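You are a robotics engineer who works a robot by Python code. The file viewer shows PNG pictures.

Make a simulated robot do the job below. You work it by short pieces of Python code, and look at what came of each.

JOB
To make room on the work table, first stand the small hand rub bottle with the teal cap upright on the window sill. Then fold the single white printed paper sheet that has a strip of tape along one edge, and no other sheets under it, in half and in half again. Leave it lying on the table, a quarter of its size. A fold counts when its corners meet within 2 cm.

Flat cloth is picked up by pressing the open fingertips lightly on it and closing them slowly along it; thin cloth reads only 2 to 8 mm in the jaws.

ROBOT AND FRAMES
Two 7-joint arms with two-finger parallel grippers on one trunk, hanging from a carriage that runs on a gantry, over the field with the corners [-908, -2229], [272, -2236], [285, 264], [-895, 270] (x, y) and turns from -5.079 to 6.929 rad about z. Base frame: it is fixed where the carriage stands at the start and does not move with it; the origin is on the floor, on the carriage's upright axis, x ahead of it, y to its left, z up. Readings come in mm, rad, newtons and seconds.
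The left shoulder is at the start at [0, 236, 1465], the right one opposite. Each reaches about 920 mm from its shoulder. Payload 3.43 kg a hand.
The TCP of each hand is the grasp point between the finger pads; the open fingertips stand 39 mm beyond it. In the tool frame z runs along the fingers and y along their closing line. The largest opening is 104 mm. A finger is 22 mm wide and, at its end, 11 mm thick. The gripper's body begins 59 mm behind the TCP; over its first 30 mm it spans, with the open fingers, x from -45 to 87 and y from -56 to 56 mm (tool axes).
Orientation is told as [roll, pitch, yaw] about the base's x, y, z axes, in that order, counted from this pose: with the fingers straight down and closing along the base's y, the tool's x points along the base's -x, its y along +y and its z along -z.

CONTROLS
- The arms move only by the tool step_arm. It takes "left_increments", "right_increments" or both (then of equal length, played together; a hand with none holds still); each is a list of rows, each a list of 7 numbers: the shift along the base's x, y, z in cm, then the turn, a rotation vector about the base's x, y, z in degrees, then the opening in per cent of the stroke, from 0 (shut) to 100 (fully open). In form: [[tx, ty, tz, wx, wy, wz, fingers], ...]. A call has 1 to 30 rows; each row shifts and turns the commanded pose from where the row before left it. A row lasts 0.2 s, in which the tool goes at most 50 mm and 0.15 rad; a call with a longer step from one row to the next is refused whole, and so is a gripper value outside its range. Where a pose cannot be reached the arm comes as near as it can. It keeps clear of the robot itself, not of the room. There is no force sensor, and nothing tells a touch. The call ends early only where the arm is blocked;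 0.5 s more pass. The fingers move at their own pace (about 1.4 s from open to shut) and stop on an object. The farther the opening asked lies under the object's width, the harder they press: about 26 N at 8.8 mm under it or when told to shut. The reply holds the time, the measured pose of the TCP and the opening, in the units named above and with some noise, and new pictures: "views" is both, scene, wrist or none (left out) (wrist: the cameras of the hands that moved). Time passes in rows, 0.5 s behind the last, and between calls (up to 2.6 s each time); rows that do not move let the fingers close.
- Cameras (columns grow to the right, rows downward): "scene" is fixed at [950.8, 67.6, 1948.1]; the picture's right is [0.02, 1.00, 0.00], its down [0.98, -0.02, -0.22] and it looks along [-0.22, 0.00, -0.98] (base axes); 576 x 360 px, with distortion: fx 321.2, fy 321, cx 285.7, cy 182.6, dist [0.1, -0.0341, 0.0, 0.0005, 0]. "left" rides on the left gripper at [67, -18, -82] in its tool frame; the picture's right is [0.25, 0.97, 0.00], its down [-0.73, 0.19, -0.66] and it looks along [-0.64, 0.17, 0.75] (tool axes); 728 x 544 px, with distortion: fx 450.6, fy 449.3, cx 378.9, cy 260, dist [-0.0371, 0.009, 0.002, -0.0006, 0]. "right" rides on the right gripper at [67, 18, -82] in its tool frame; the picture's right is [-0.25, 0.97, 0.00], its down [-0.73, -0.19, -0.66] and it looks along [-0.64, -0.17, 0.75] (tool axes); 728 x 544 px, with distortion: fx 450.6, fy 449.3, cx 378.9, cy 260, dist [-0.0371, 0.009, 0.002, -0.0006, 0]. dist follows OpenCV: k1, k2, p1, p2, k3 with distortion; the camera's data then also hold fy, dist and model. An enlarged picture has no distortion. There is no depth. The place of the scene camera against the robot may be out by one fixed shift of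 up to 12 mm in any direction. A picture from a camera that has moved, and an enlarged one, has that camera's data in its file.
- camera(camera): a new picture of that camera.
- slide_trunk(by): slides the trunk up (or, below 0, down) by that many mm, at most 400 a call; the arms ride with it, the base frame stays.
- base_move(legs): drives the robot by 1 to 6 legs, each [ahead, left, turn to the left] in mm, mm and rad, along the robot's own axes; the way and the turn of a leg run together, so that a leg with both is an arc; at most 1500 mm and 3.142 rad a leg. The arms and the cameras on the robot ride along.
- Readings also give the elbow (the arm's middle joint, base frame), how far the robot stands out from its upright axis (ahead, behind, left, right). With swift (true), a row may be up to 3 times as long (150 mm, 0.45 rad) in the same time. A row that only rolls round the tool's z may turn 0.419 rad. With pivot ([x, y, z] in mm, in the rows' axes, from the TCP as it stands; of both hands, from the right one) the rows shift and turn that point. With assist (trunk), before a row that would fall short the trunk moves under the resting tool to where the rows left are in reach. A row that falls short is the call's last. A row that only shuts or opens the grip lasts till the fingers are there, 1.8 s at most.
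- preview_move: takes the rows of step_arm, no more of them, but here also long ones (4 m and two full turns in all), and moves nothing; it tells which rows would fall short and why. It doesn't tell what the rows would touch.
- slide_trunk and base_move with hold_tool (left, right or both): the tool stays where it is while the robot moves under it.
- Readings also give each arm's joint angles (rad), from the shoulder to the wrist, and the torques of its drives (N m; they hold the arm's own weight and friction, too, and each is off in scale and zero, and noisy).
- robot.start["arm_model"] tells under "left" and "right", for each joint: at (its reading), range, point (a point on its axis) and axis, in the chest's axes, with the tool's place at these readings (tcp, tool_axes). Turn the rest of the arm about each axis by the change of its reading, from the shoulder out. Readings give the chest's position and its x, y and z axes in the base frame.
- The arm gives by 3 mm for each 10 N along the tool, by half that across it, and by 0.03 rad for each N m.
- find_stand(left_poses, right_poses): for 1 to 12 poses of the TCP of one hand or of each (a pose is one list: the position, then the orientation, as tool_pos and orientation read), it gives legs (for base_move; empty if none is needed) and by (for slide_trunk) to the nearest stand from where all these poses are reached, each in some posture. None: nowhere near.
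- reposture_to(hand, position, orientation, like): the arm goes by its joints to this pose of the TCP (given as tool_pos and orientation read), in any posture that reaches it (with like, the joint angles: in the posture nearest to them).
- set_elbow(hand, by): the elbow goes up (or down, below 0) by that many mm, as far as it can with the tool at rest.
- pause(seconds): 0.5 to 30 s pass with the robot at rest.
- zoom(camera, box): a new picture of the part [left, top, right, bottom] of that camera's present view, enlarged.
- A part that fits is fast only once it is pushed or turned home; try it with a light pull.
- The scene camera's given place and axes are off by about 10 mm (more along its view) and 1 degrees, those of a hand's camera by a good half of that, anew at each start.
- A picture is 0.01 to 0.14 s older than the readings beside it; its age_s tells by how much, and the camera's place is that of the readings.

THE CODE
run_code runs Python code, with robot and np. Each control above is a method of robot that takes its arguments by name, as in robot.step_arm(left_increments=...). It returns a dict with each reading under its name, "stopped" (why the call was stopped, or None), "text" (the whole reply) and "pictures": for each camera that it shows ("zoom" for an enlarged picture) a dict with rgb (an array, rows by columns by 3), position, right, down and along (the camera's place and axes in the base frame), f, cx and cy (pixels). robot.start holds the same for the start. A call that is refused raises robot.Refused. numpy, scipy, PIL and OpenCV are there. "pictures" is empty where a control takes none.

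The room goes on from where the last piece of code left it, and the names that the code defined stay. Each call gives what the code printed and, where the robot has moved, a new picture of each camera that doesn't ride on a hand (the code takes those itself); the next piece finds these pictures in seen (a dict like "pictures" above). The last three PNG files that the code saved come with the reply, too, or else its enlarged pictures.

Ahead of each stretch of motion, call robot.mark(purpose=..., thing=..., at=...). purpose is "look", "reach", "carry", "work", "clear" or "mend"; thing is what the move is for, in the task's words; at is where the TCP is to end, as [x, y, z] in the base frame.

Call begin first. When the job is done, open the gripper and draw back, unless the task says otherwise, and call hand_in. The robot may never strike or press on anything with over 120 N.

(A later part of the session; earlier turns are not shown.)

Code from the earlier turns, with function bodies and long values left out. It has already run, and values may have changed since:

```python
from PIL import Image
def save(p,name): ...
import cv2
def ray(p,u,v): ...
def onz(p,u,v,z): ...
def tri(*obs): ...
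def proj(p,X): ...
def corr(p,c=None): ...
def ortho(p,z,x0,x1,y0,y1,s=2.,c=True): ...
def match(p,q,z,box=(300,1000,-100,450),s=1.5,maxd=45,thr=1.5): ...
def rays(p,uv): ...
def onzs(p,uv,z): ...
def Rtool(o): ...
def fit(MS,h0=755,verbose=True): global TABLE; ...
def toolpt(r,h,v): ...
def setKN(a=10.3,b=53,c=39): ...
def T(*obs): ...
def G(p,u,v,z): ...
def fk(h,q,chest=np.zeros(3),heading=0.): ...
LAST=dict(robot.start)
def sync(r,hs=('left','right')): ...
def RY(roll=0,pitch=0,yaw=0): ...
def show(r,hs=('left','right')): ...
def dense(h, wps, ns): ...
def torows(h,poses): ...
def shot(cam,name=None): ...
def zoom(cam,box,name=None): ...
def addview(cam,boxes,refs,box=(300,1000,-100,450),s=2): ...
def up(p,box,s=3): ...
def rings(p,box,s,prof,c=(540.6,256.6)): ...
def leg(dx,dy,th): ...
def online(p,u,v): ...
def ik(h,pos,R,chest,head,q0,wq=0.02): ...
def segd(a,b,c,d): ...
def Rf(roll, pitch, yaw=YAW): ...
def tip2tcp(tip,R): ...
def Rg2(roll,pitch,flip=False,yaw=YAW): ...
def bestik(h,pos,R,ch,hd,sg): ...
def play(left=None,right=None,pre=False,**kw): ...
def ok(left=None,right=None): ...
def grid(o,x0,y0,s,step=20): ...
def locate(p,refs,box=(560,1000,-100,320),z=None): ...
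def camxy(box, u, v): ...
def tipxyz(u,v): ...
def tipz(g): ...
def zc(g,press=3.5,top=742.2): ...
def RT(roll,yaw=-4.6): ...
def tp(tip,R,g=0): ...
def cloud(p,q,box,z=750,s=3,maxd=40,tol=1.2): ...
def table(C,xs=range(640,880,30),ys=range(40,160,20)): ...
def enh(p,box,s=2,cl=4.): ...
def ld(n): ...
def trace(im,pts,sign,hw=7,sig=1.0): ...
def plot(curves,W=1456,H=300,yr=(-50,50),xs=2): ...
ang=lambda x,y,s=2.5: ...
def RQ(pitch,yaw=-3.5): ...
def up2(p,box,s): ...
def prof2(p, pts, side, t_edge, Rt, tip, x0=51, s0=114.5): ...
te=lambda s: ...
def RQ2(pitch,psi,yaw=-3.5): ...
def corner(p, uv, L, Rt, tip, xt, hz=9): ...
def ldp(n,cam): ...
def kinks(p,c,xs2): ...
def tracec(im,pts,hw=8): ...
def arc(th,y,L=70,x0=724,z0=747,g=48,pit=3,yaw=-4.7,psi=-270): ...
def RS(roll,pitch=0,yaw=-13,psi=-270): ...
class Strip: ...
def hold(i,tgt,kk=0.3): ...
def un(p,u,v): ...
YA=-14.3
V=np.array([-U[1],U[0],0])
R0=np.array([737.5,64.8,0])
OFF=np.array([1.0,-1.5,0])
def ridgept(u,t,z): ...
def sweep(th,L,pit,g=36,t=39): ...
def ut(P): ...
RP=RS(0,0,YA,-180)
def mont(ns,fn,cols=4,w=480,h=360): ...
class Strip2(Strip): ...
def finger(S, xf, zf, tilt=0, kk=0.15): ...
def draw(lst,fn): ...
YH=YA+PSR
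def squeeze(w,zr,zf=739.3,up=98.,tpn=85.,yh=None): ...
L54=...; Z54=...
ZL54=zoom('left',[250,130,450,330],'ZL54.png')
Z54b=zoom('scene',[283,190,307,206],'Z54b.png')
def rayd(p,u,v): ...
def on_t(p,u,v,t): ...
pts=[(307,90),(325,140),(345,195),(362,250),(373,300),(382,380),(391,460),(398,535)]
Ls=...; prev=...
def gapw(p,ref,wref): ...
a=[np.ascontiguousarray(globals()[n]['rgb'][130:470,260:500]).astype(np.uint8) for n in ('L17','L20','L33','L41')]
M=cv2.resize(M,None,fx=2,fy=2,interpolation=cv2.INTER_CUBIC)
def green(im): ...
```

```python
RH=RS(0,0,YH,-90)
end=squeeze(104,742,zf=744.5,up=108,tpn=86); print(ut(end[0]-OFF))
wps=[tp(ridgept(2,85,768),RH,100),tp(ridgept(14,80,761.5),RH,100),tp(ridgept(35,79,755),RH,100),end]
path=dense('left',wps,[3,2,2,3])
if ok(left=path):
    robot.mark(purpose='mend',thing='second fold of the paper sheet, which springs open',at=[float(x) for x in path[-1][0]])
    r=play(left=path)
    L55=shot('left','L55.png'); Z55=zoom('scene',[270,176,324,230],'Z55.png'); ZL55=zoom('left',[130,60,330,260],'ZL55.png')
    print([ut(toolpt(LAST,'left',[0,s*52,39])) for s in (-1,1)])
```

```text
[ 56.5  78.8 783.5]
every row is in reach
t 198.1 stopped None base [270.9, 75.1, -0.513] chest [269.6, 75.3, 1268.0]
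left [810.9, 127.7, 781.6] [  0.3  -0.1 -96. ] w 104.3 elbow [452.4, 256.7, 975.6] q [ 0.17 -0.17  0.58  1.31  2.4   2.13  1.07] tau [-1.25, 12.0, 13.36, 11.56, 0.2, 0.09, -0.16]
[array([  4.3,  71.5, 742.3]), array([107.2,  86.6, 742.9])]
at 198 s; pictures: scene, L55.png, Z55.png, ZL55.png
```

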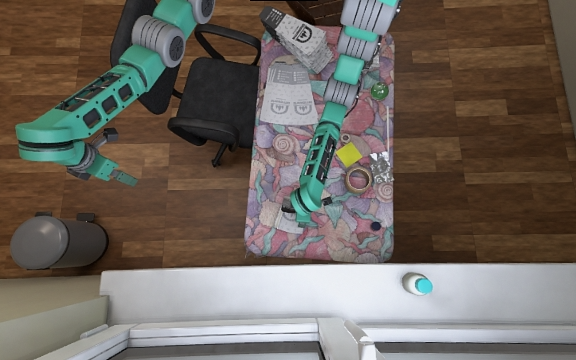

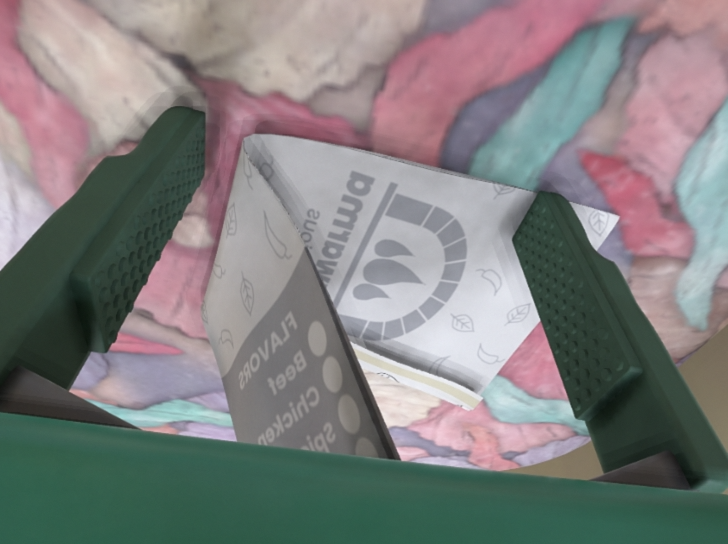

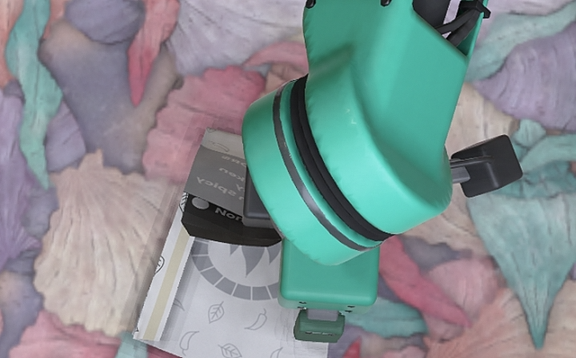

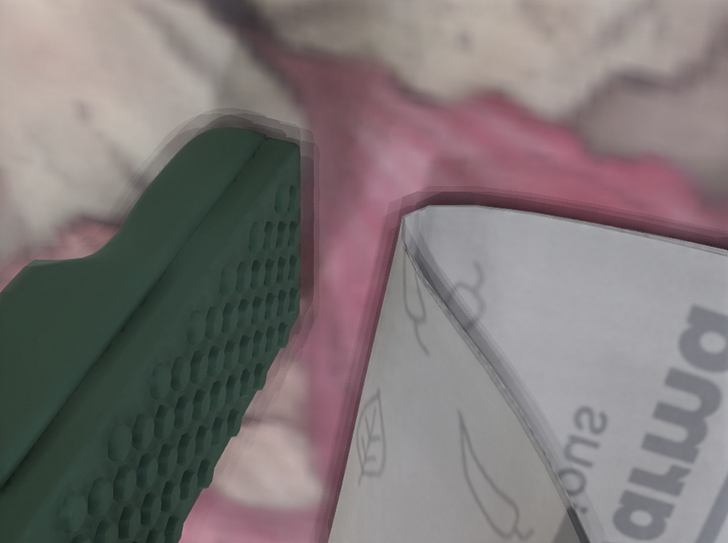

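```python
print('apex',[ut(G(ZL55,402,215,z)) for z in (742,746,750,754)])
print('ridge',[ut(G(ZL55,327,540,z)) for z in (742,746,750,754)])
print('padtip',[ut(G(ZL55,300,145,z)) for z in (742.3,)],[ut(G(ZL55,300,315,z)) for z in (742.3,)])
print('N',[ut(G(L55,620,215,z)) for z in (742,)],'N54',ut(G(L54,630,222,742)))
print('edge',[ut(G(L55,u,v,742)) for u,v in ((300,138),(370,152),(450,171),(525,190))])
print('open end',[ut(G(Z55,205,128,z)) for z in (742,746,750,754)], [ut(G(L55,204,322,z)) for z in (742,746,750,754)])
print(T((Z55,205,128),(L55,204,322)))
```

```text
apex [array([ 12.7,  77.5, 742. ]), array([ 13.1,  79.8, 746. ]), array([ 13.5,  82.2, 750. ]), array([ 13.9,  84.4, 754. ])]
ridge [array([ 13.1,  25.3, 742. ]), array([ 13.4,  29.3, 746. ]), array([ 13.8,  33.2, 750. ]), array([ 14.1,  37.2, 754. ])]
padtip [array([  1.1,  81.6, 742.3])] [array([  4.2,  60.4, 742.3])]
N [array([137.9,  98.9, 742. ])] N54 [136.4  99.9 742. ]
edge [array([ 28.5,  83.9, 742. ]), array([ 49.5,  87.6, 742. ]), array([ 75.3,  91.2, 742. ]), array([101.4,  94.5, 742. ])]
open end [array([ 12.8,   2.2, 742. ]), array([ 13.5,   2.4, 746. ]), array([ 14.2,   2.6, 750. ]), array([ 14.9,   2.8, 754. ])] [array([ 14.8, -12.1, 742. ]), array([ 15.1,  -7. , 746. ]), array([ 15.4,  -1.8, 750. ]), array([ 15.7,   3.4, 754. ])]
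(array([753. ,  63.8, 753.7]), [0.4, 0.4])
at 198 s; pictures: none, as the robot has not moved
```

```python
def sq(w,zr,g=None,zf=740.5):
    p,R,gg=squeeze(w,zr,zf=zf,up=108,tpn=86); return (p,R,gg if g is None else g/1.04)
path=[sq(104,745.5,104,742.5),sq(104,745.5,99.5),sq(99.5,745.5,95),sq(95,746,95),sq(95,746.5,91.3),sq(91.3,751.5,87),sq(87,756,87)]
if ok(left=path):
    r=play(left=path)
    L56=shot('left','L56.png'); Z56=zoom('scene',[270,176,324,230],'Z56.png'); ZL56=zoom('left',[160,70,420,330],'ZL56.png')
    w=r['left_grip_width']; print([ut(toolpt(LAST,'left',[0,s*w/2,39-0.178*(104-w)])) for s in (-1,1)])
```

```text
every row is in reach
t 200.0 stopped None base [270.9, 75.1, -0.513] chest [269.6, 75.2, 1268.0]
left [825.5, 127.4, 784.0] [ -8.1  -0.4 -95.9] w 86.1 elbow [494.9, 244.3, 990.9] q [ 0.19 -0.01  0.59  1.11  2.34  2.3   0.95] tau [-0.41, 11.96, 12.37, 10.58, 0.21, 0.31, -0.18]
[array([ 22.7,  75.2, 754.6]), array([107. ,  87.6, 742.5])]
at 200 s; pictures: scene, L56.png, Z56.png, ZL56.png
```

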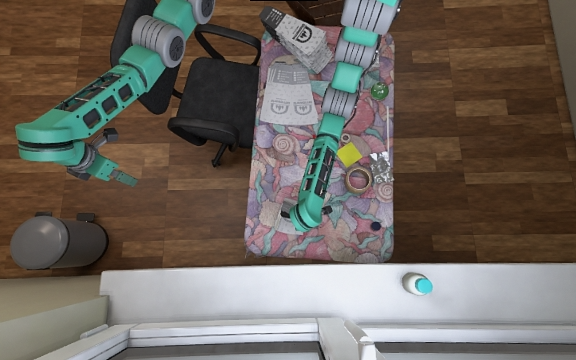

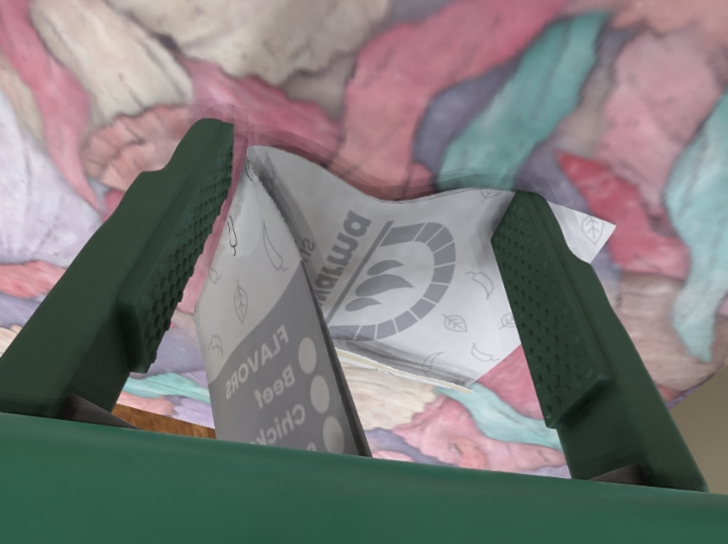

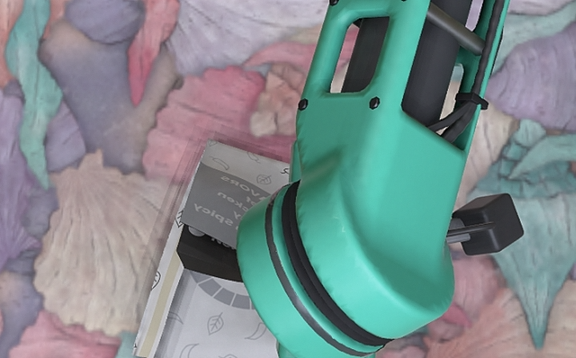

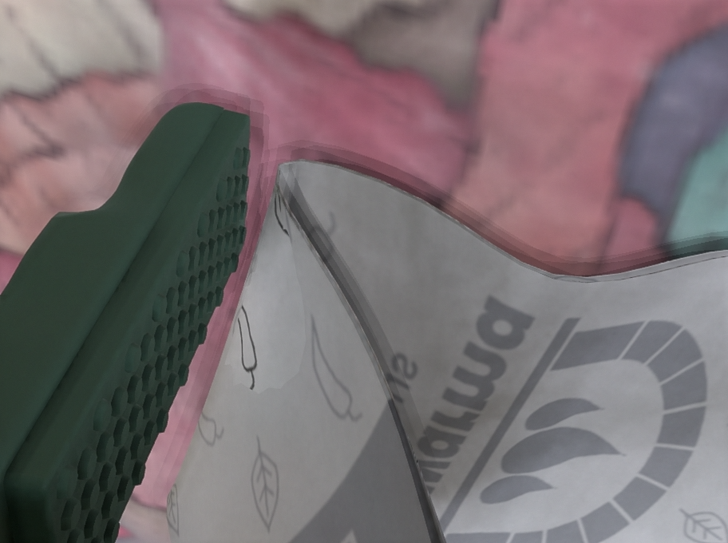

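```python
def prof(p,pts,t0=80.5,sl=0.16):
    prev=None;Ls=0
    for u,v in pts:
        t=t0+sl*Ls
        for it in range(6):
            P=on_t(p,u,v,t); L=Ls+(0 if prev is None else np.hypot(P[0]-prev[0],P[2]-prev[2])); t=t0+sl*L
        print(P,round(L,1),None if prev is None else round(np.degrees(np.arctan2(P[2]-prev[2],P[0]-prev[0])),0)); prev=P;Ls=L
prof(ZL56,[(278,166),(300,160),(350,168),(400,187),(450,213),(500,245),(545,270),(590,279),(650,270),(720,252)])
print();prof(ZL56,[(278,170),(310,235),(345,295),(385,375),(415,460),(440,535)],80.5,-0.153)
print('N',ut(G(L56,616,225,742)))
print('open end',[ut(G(Z56,208,140,z)) for z in (742,750,760,770)])
print(T((Z56,208,140),(L56,195,312)))
```

```text
[ 25.4  80.5 757.5] 0 None
[ 27.5  81.1 754.7] 3.5 -53.0
[ 34.2  82.2 753. ] 10.4 -14.0
[ 41.7  83.4 754.4] 18.0 11.0
[ 49.6  84.7 757.4] 26.5 21.0
[ 57.5  86.2 762.3] 35.8 32.0
[ 64.2  87.4 765.4] 43.2 25.0
[ 70.3  88.4 764.4] 49.4 -9.0
[ 78.2  90.  758.5] 59.2 -37.0
[ 88.1  92.2 749.1] 72.9 -44.0

[ 25.8  80.5 758.4] 0 None
[ 33.8  78.7 767. ] 11.7 47.0
[ 41.4  77.1 774. ] 22.1 43.0
[ 50.1  75.2 783.2] 34.7 47.0
[ 57.3  73.3 793.1] 47.0 54.0
[ 63.   71.8 801.2] 56.9 55.0
N [140.7 100.2 742. ]
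open end [array([ 19.3,   5.4, 742. ]), array([ 20.5,   5.7, 750. ]), array([ 22.1,   6.3, 760. ]), array([ 23.8,   6.7, 770. ])]
(array([760.7,  65.4, 762.3]), [0.2, 0.2])
at 200 s; pictures: none, as the robot has not moved
```

```python
path=[sq(86,761,86),sq(86,765,89.5),sq(89.5,769,92.7),sq(92.7,772,92.7)]
if ok(left=path):
    r=play(left=path)
    L57=shot('left','L57.png'); Z57=zoom('scene',[270,176,324,230],'Z57.png'); ZL57=zoom('left',[160,70,560,370],'ZL57.png')
    w=r['left_grip_width']; print([ut(toolpt(LAST,'left',[0,s*w/2,39-0.178*(104-w)])) for s in (-1,1)])
```

```text
every row is in reach
t 201.0 stopped None base [271.0, 75.1, -0.513] chest [269.9, 75.6, 1266.9]
left [833.1, 126.7, 794.6] [-16.7  -0.1 -95.7] w 92.7 elbow [529.8, 233.8, 1007.4] q [0.2  0.12 0.61 0.92 2.23 2.49 0.82] tau [-0.56, 13.2, 13.15, 10.01, 0.19, 0.45, -0.25]
[array([ 22.9,  75.4, 772.5]), array([110.7,  88.6, 745.8])]
at 201 s; pictures: scene, L57.png, Z57.png, ZL57.png
```

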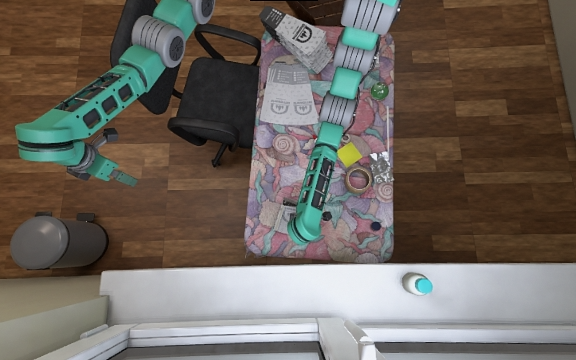

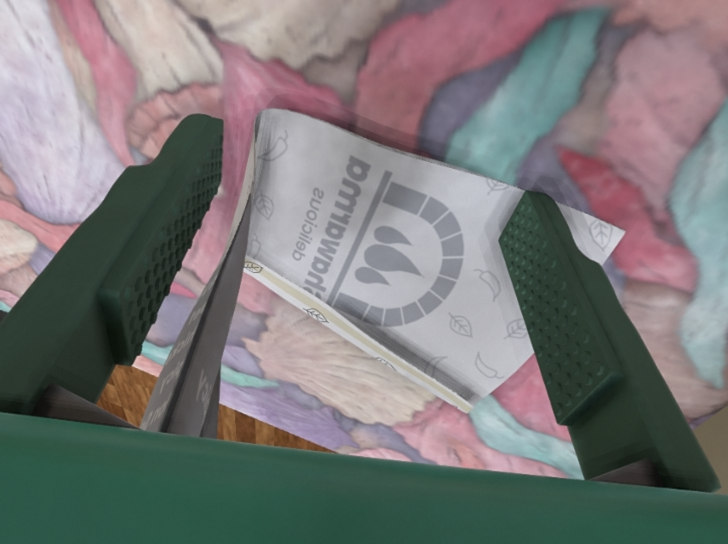

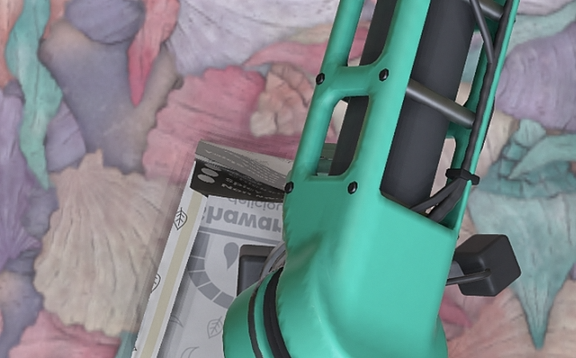

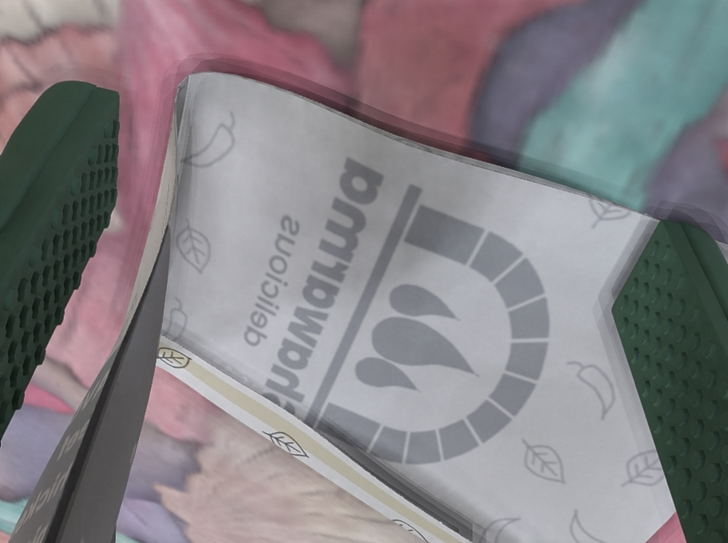

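```python
mont(['ZL22','L23','L28','L29'],'a.png',cols=2,w=900,h=680)
mont(['L44','ZL44','S44','L45','L46','ZL48'],'b.png',cols=3,w=660,h=500)
mont(['ZL33','ZL37','ZL38','ZL40','ZL41','ZL43'],'c.png',cols=3,w=660,h=500)
for n in ('ZL22','L23','L28','L44'): print(n,np.round(corr(globals()[n])['position']),np.round(globals()[n]['along'],2))
```

```text
ZL22 [655. 222. 904.] [ 0.14 -0.64 -0.75]
L23 [656. 224. 865.] [ 0.13 -0.65 -0.75]
L28 [745. 191. 911.] [ 0.14 -0.64 -0.75]
L44 [639.  29. 905.] [ 0.27  0.62 -0.74]
at 201 s; pictures: a.png, b.png, c.png
```

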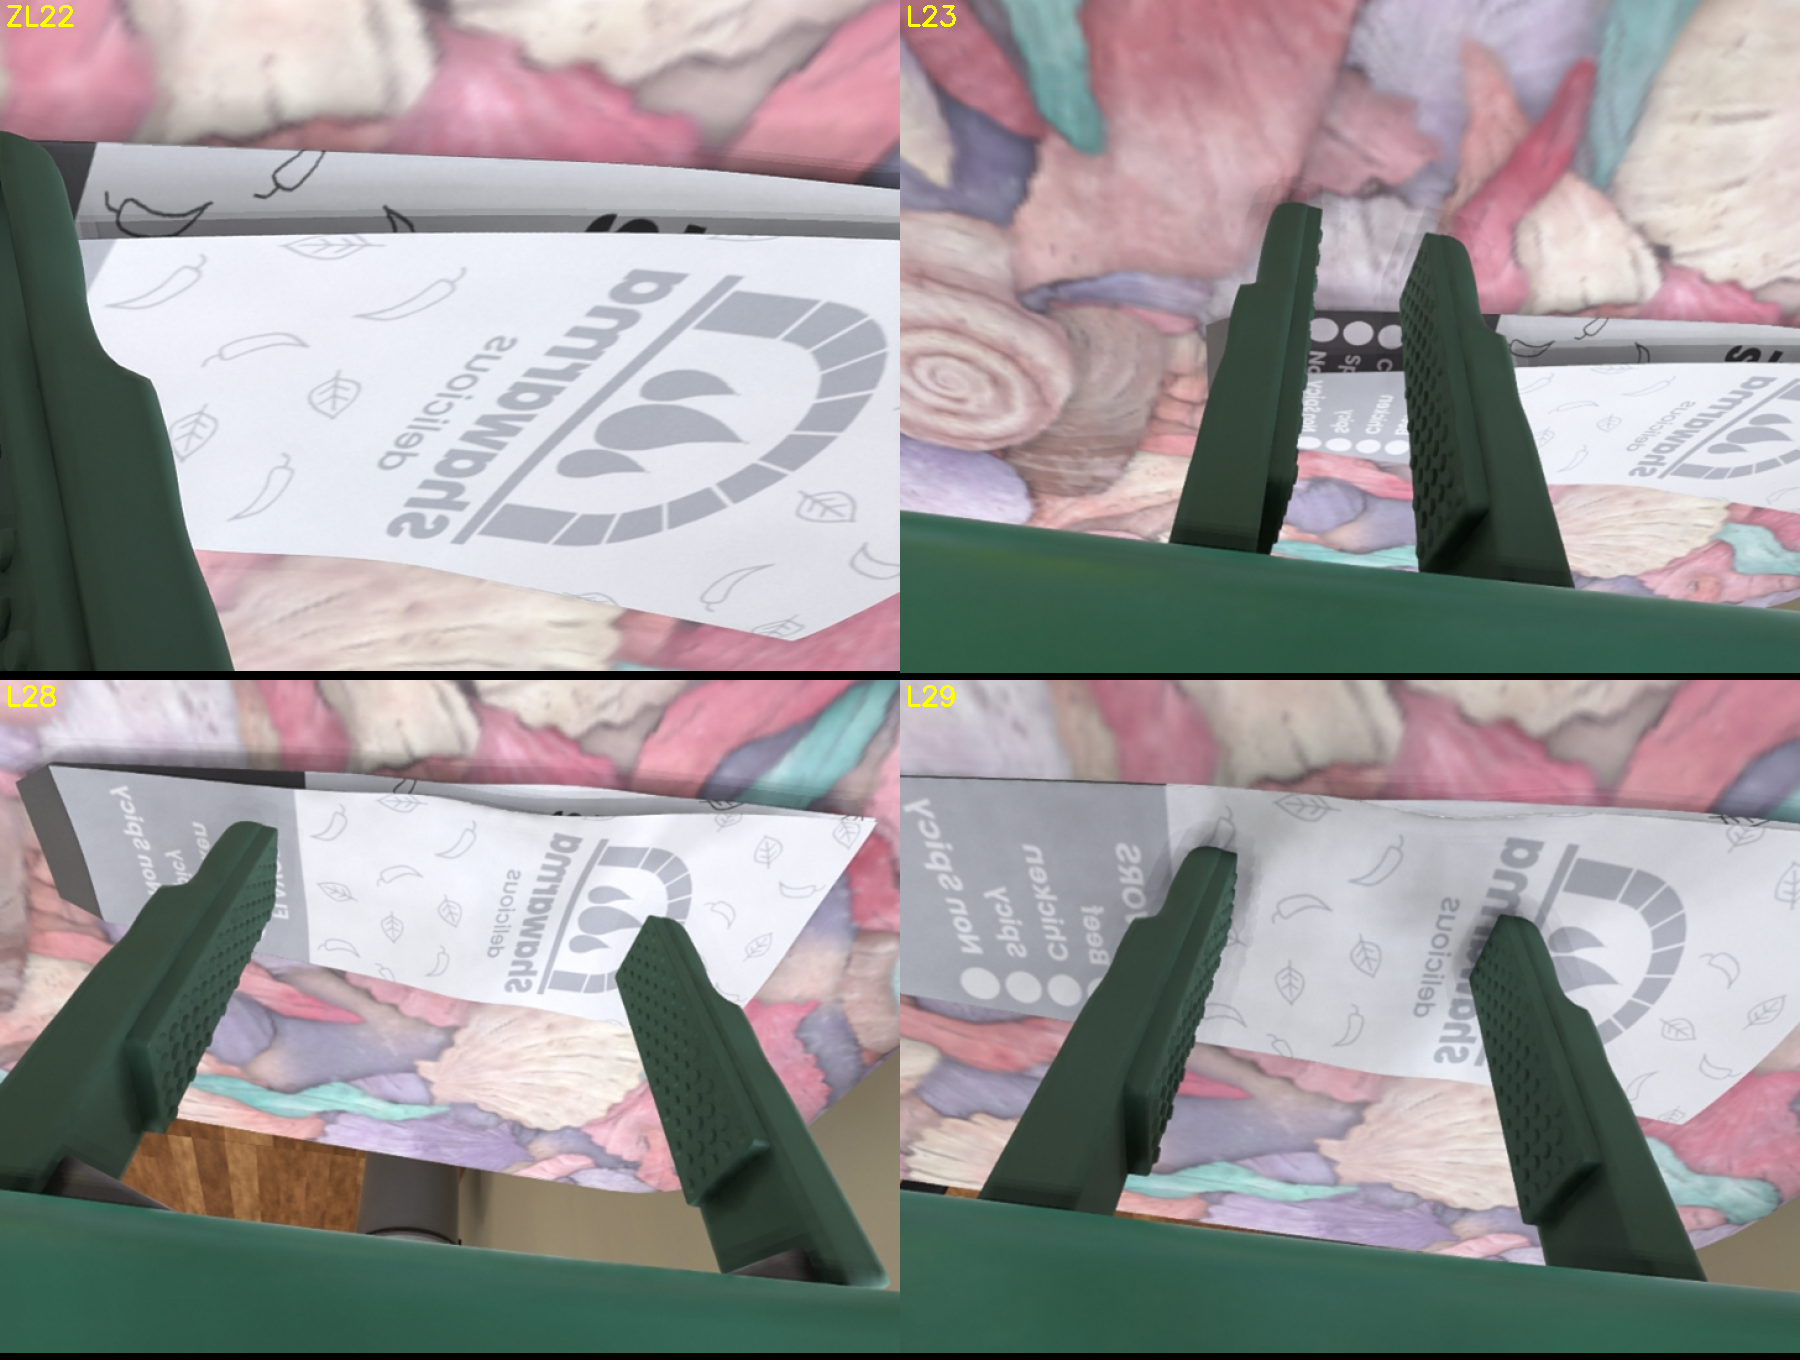

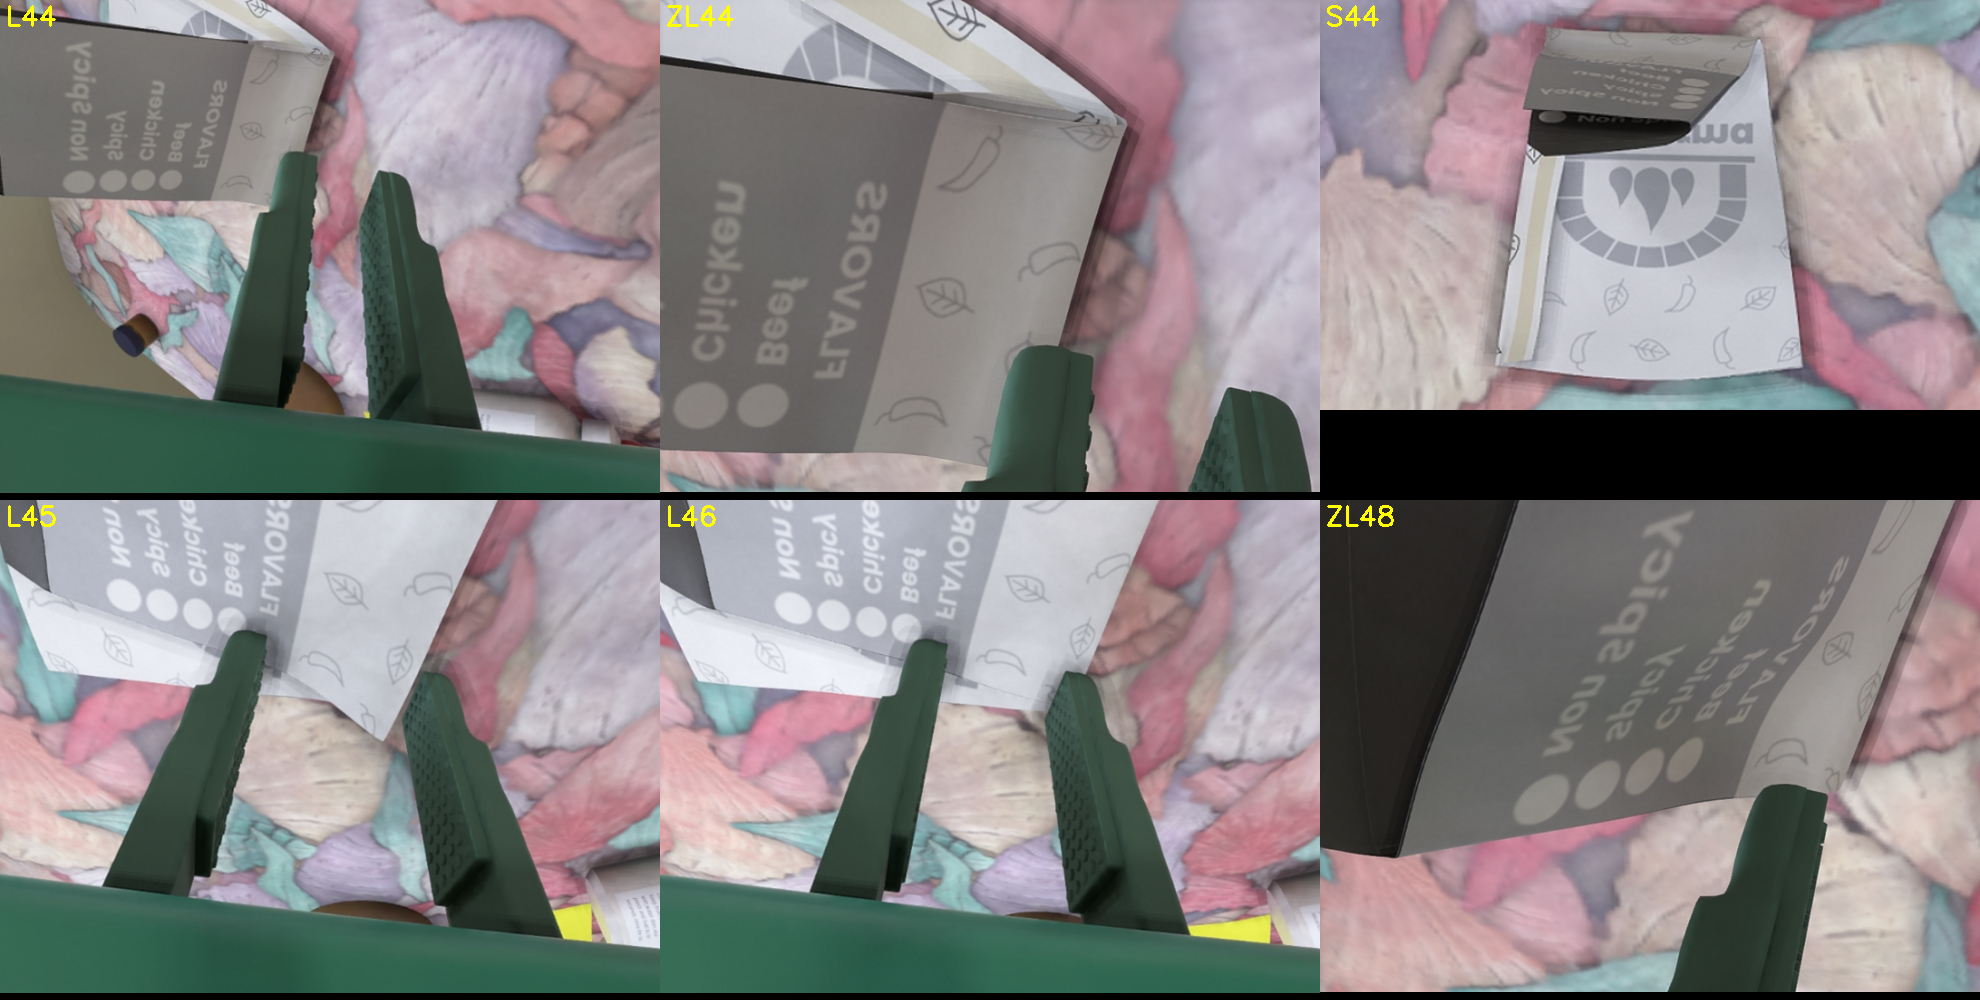

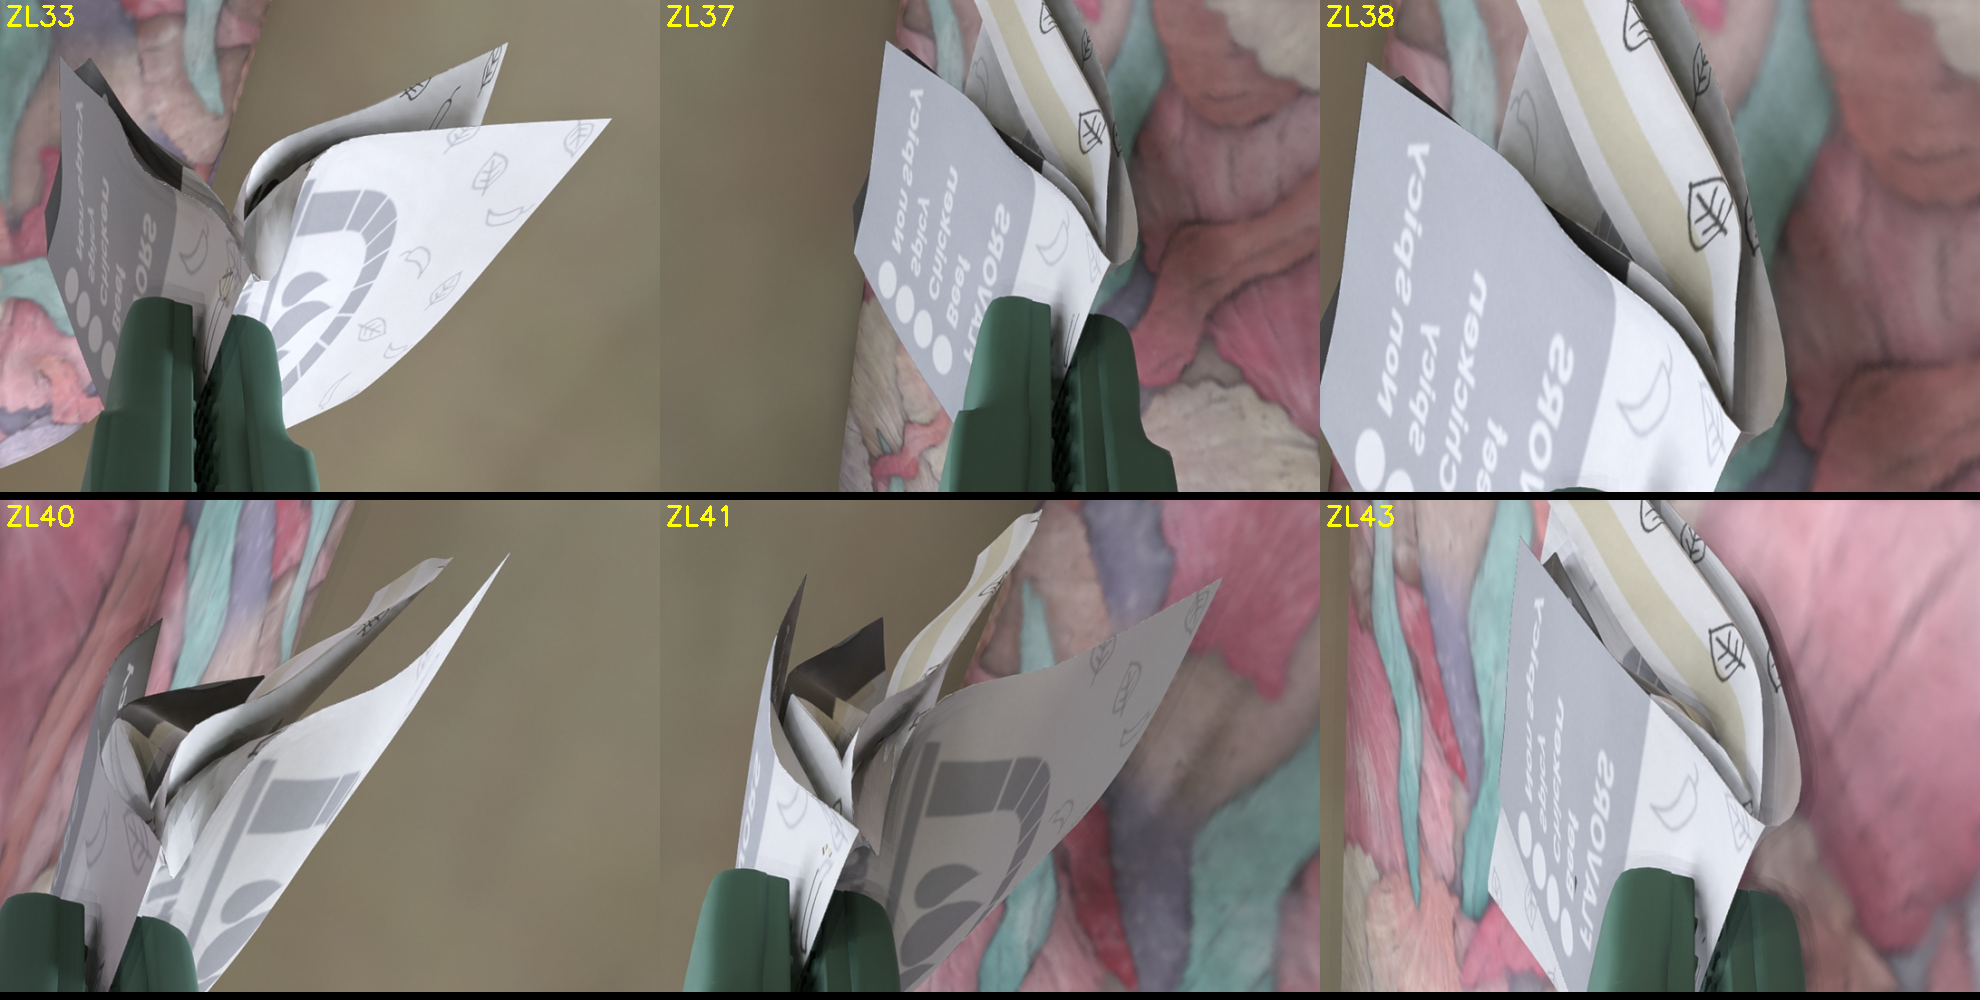

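```python
prof(ZL57,[(182,80),(205,72),(260,85),(330,112),(400,141),(460,160),(560,187),(655,218)])
print();prof(ZL57,[(182,80),(174,150),(165,230),(152,330),(138,430),(124,535)],80.5,-0.153)
print('N',ut(G(L57,625,231,742)))
print('open end L57',[ut(G(L57,246,262,z)) for z in (742,746,750)])
print('Z57',[ut(G(Z57,196,152,z)) for z in (746,850,865)],[ut(G(Z57,201,140,z)) for z in (746,850,865)])
print('D',ut(T((L57,470,409),(Z57,135,352))[0]))
Z57b=zoom('scene',[280,190,320,232],'Z57b.png')
```

```text
[ 21.1  80.5 753.3] 0 None
[ 22.9  81.3 748.4] 5.2 -70.0
[ 32.5  82.9 745.6] 15.2 -16.0
[ 46.4  85.2 746.1] 29.1 2.0
[ 60.3  87.4 747.2] 43.1 5.0
[ 71.4  89.2 746. ] 54.2 -6.0
[ 89.8  92.2 742.3] 73.0 -11.0
[107.8  95.1 740.6] 91.1 -5.0

[ 21.1  80.5 753.3] 0 None
[ 29.   77.7 769.5] 18.0 64.0
[ 36.8  75.  785.4] 35.7 64.0
[ 44.8  72.2 802.2] 54.3 65.0
[ 51.4  69.8 816.4] 70.0 65.0
[ 57.3  67.7 829. ] 83.9 65.0
N [143.3 100.3 742. ]
open end L57 [array([ 28.1,   2.8, 742. ]), array([ 29.3,   7.3, 746. ]), array([ 30.6,  11.7, 750. ])]
Z57 [array([2.81e+01, 6.00e-01, 7.46e+02]), array([ 44.3,   5.4, 850. ]), array([ 46.7,   6.1, 865. ])] [array([ 20.8,   1.8, 746. ]), array([ 37.7,   6.5, 850. ]), array([ 40.1,   7.2, 865. ])]
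D [147.3  -6.3 750.5]
at 201 s; pictures: Z57b.png
```

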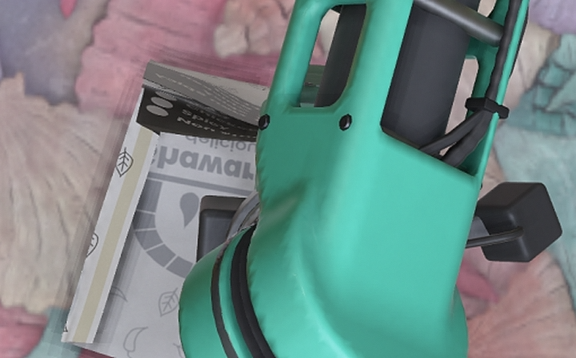

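```python
UR=20.5
def sweep2(th,L,pit,g=44,t=41,z0=748):
    e=np.array([UR+L*np.cos(np.radians(th)),z0+L*np.sin(np.radians(th))])
    c=e-10*np.array([np.cos(np.radians(pit)),np.sin(np.radians(pit))])
    return tp(ridgept(c[0],t,c[1]),RS(0,pit,YA,-180),g)
wps=[tp(ridgept(50,103,782),RS(0,-2,YH,-90),80),tp(ridgept(6,101,788),RS(0,8,YA,-106),62),tp(ridgept(-11,74,785),RS(0,18,YA,-146),52),tp(ridgept(3,44,775),RS(0,22,YA,-178),44),
     sweep2(76,22,22),sweep2(54,21,18),sweep2(32,20.5,10,z0=747),sweep2(12,20,2,z0=745)]
path=dense('left',wps,[3,4,6,5,2,2,2,2])
rows=np.array(torows('left',path)); print(np.linalg.norm(rows[:,3:6],axis=1).round(1))
if ok(left=path):
    robot.mark(purpose='mend',thing='crease of the second fold, which springs open',at=[float(x) for x in path[-1][0]])
    r=play(left=path)
    L58=shot('left','L58.png'); Z58=zoom('scene',[274,176,328,230],'Z58.png'); ZL58=zoom('left',[200,70,560,310],'ZL58.png')
    w=r['left_grip_width']; print([ut(toolpt(LAST,'left',[0,s*w/2,39-0.178*(104-w)])) for s in (-1,1)])
```

```text
[5.2 5.2 5.2 6.5 6.5 6.5 6.5 6.9 6.9 6.9 6.9 6.9 6.9 6.4 6.4 6.4 6.4 6.4
 1.  1.  2.  2.  4.  4.  4.  4. ]
every row is in reach
t 206.8 stopped None base [270.9, 75.1, -0.513] chest [268.9, 75.6, 1267.3]
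left [775.4, 97.6, 776.9] [  0.4   2.  166.2] w 45.6 elbow [428.4, 264.0, 976.1] q [ 0.08 -0.31  0.69  1.33  2.45  2.06 -0.5 ] tau [-0.7, 10.01, 12.53, 11.45, 0.09, 0.01, -0.16]
[array([ 29.5,  63.8, 748.2]), array([ 29.8,  18.2, 748.5])]
at 207 s; pictures: scene, L58.png, Z58.png, ZL58.png
```

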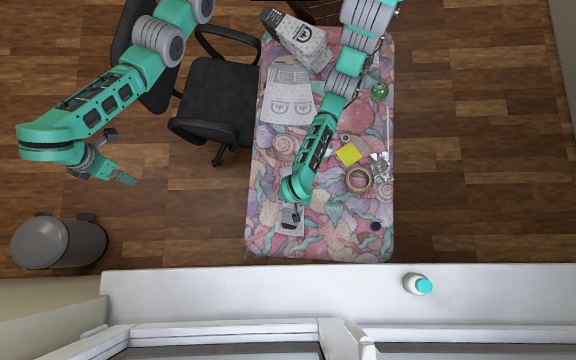

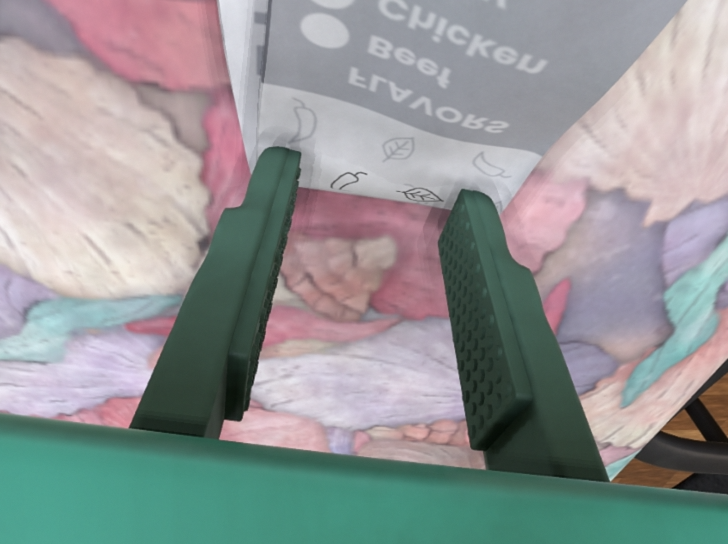

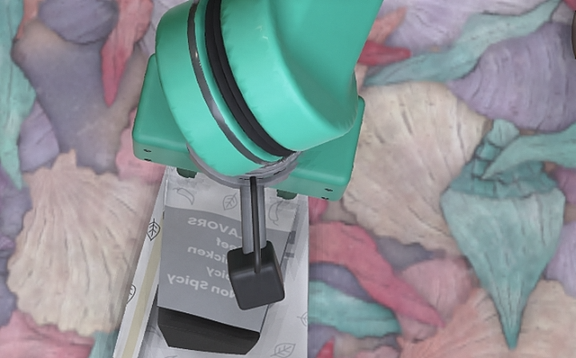

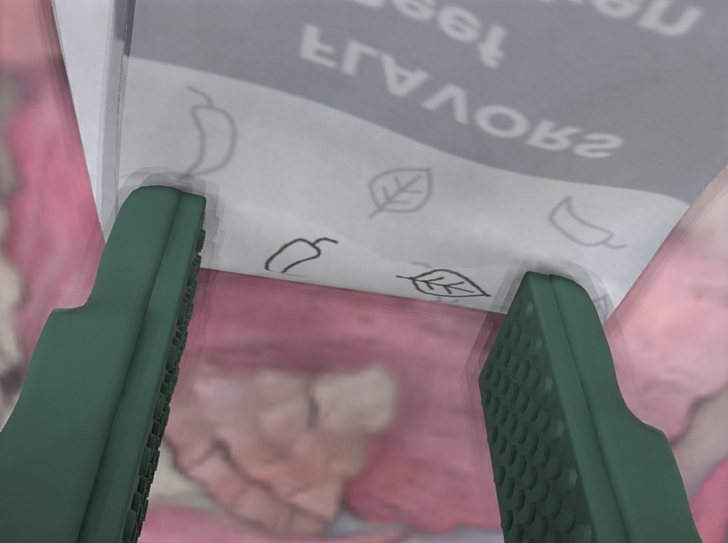

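```python
print([ut(G(ZL58,u,v,744)) for u,v in ((205,268),(350,290),(505,312))],[ut(G(ZL58,u,v,748.3)) for u,v in ((203,197),(528,272))])
wps=[tp(ridgept(32,41,743),RP,44),tp(ridgept(31,41,730.5),RP,44),tp(ridgept(31,41,730.5),RP,44)]
path=dense('left',wps,[2,3,3])
r=play(left=path)
w=r['left_grip_width']; print([ut(toolpt(LAST,'left',[0,s*w/2,39-0.178*(104-w)])) for s in (-1,1)])
L59=shot('left','L59.png'); Z59=zoom('scene',[274,186,328,240],'Z59.png'); ZL59=zoom('left',[200,70,560,310],'ZL59.png')
```

```text
[array([ 24.2,  63.8, 744. ]), array([ 25.9,  41.3, 744. ]), array([ 28.1,  16.2, 744. ])] [array([ 38.1,  65.6, 748.3]), array([ 38.1,  17. , 748.3])]
t 208.4 stopped None base [270.9, 75.1, -0.513] chest [269.2, 75.7, 1267.4]
left [780.9, 95.7, 770.2] [  0.5   0.5 166.2] w 45.3 elbow [435.8, 256.9, 978.5] q [ 0.08 -0.27  0.68  1.28  2.45  2.07 -0.51] tau [0.16, 2.84, 4.55, 4.19, -0.52, -0.92, -0.24]
[array([ 34.5,  63.1, 741.4]), array([ 34.9,  17.8, 741.9])]
at 208 s; pictures: scene, L59.png, Z59.png, ZL59.png
```

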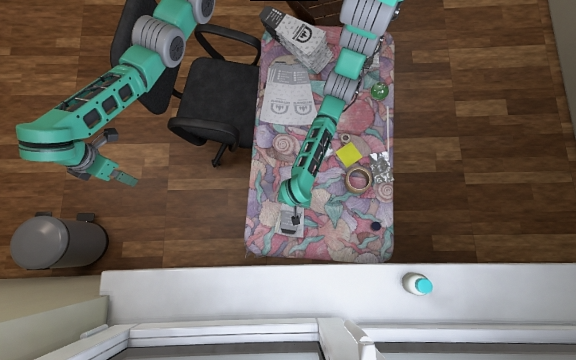

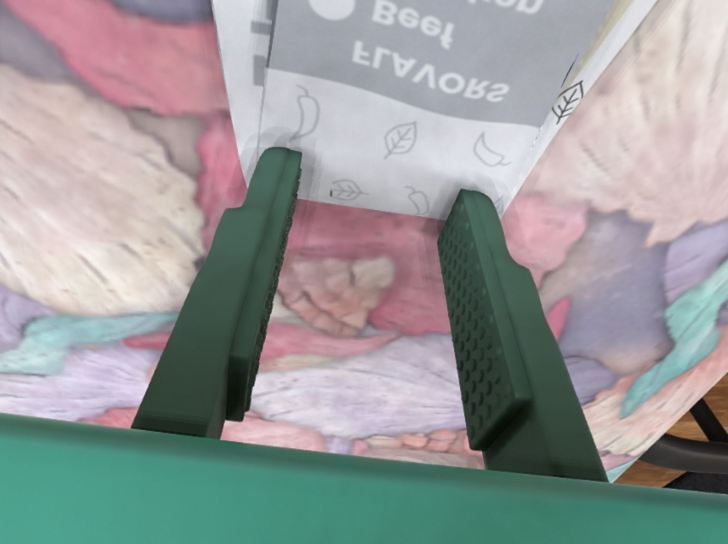

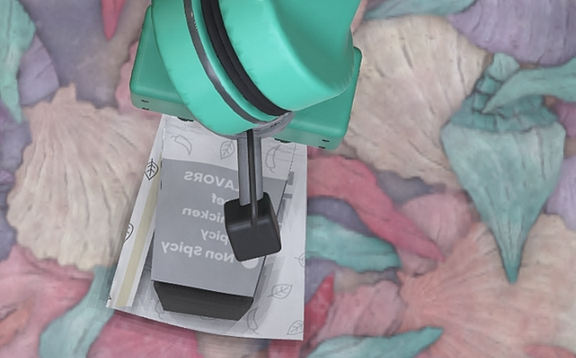

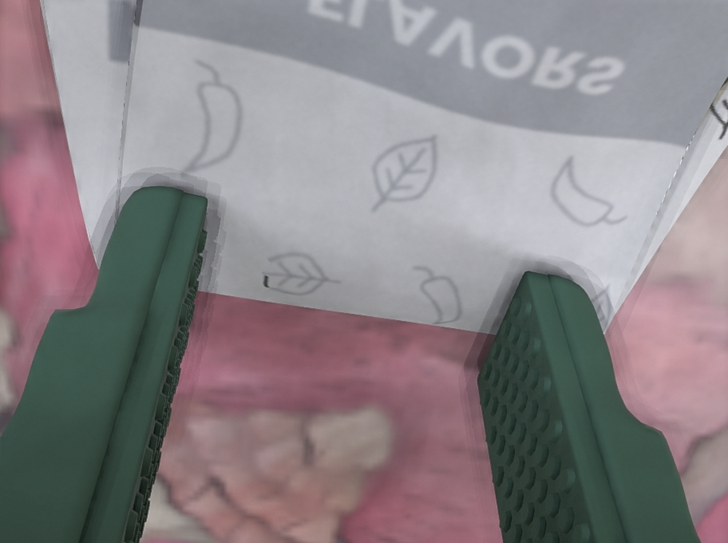

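```python
wps=[tp(ridgept(32,41,747),RP,40),tp(ridgept(32,41,747.5),RP,10),tp(ridgept(32,41,747),RP,10),tp(ridgept(31,41,729),RP,10),tp(ridgept(31,41,729),RP,10)]
path=dense('left',wps,[2,3,1,3,3])
r=play(left=path)
L60=shot('left','L60.png'); Z60=zoom('scene',[274,186,328,240],'Z60.png')
wps=[tp(ridgept(32,41,743),RP,10),tp(ridgept(29,41,756),RP,10)]
r=play(left=dense('left',wps,[2,3]))
w=r['left_grip_width']; print([ut(toolpt(LAST,'left',[0,s*w/2,39-0.178*(104-w)])) for s in (-1,1)])
L61=shot('left','L61.png'); Z61=zoom('scene',[274,186,328,240],'Z61.png')
mont(['L60','Z60','L61','Z61'],'a.png',cols=2,w=728,h=544)
```

```text
t 210.9 stopped None base [270.9, 75.1, -0.513] chest [269.3, 76.1, 1267.4]
left [781.4, 96.2, 763.8] [-1.000e-01  7.000e-01  1.662e+02] w 8.6 elbow [436.6, 256.4, 975.5] q [ 0.08 -0.26  0.66  1.27  2.45  2.04 -0.49] tau [-0.63, 2.24, 4.4, 4.27, 0.15, -0.65, -0.22]
t 212.2 stopped None base [270.9, 75.1, -0.513] chest [268.8, 75.6, 1267.3]
left [774.2, 98.3, 778.3] [  0.2  -0.3 166.1] w 8.9 elbow [432.8, 261.2, 979.7] q [ 0.08 -0.29  0.7   1.3   2.42  2.12 -0.53] tau [-0.92, 10.42, 13.73, 12.15, 0.06, 0.1, -0.19]
[array([ 27.1,  45.9, 756.2]), array([ 27.2,  37. , 756.2])]
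at 212 s; pictures: scene, L61.png, Z61.png, a.png
```

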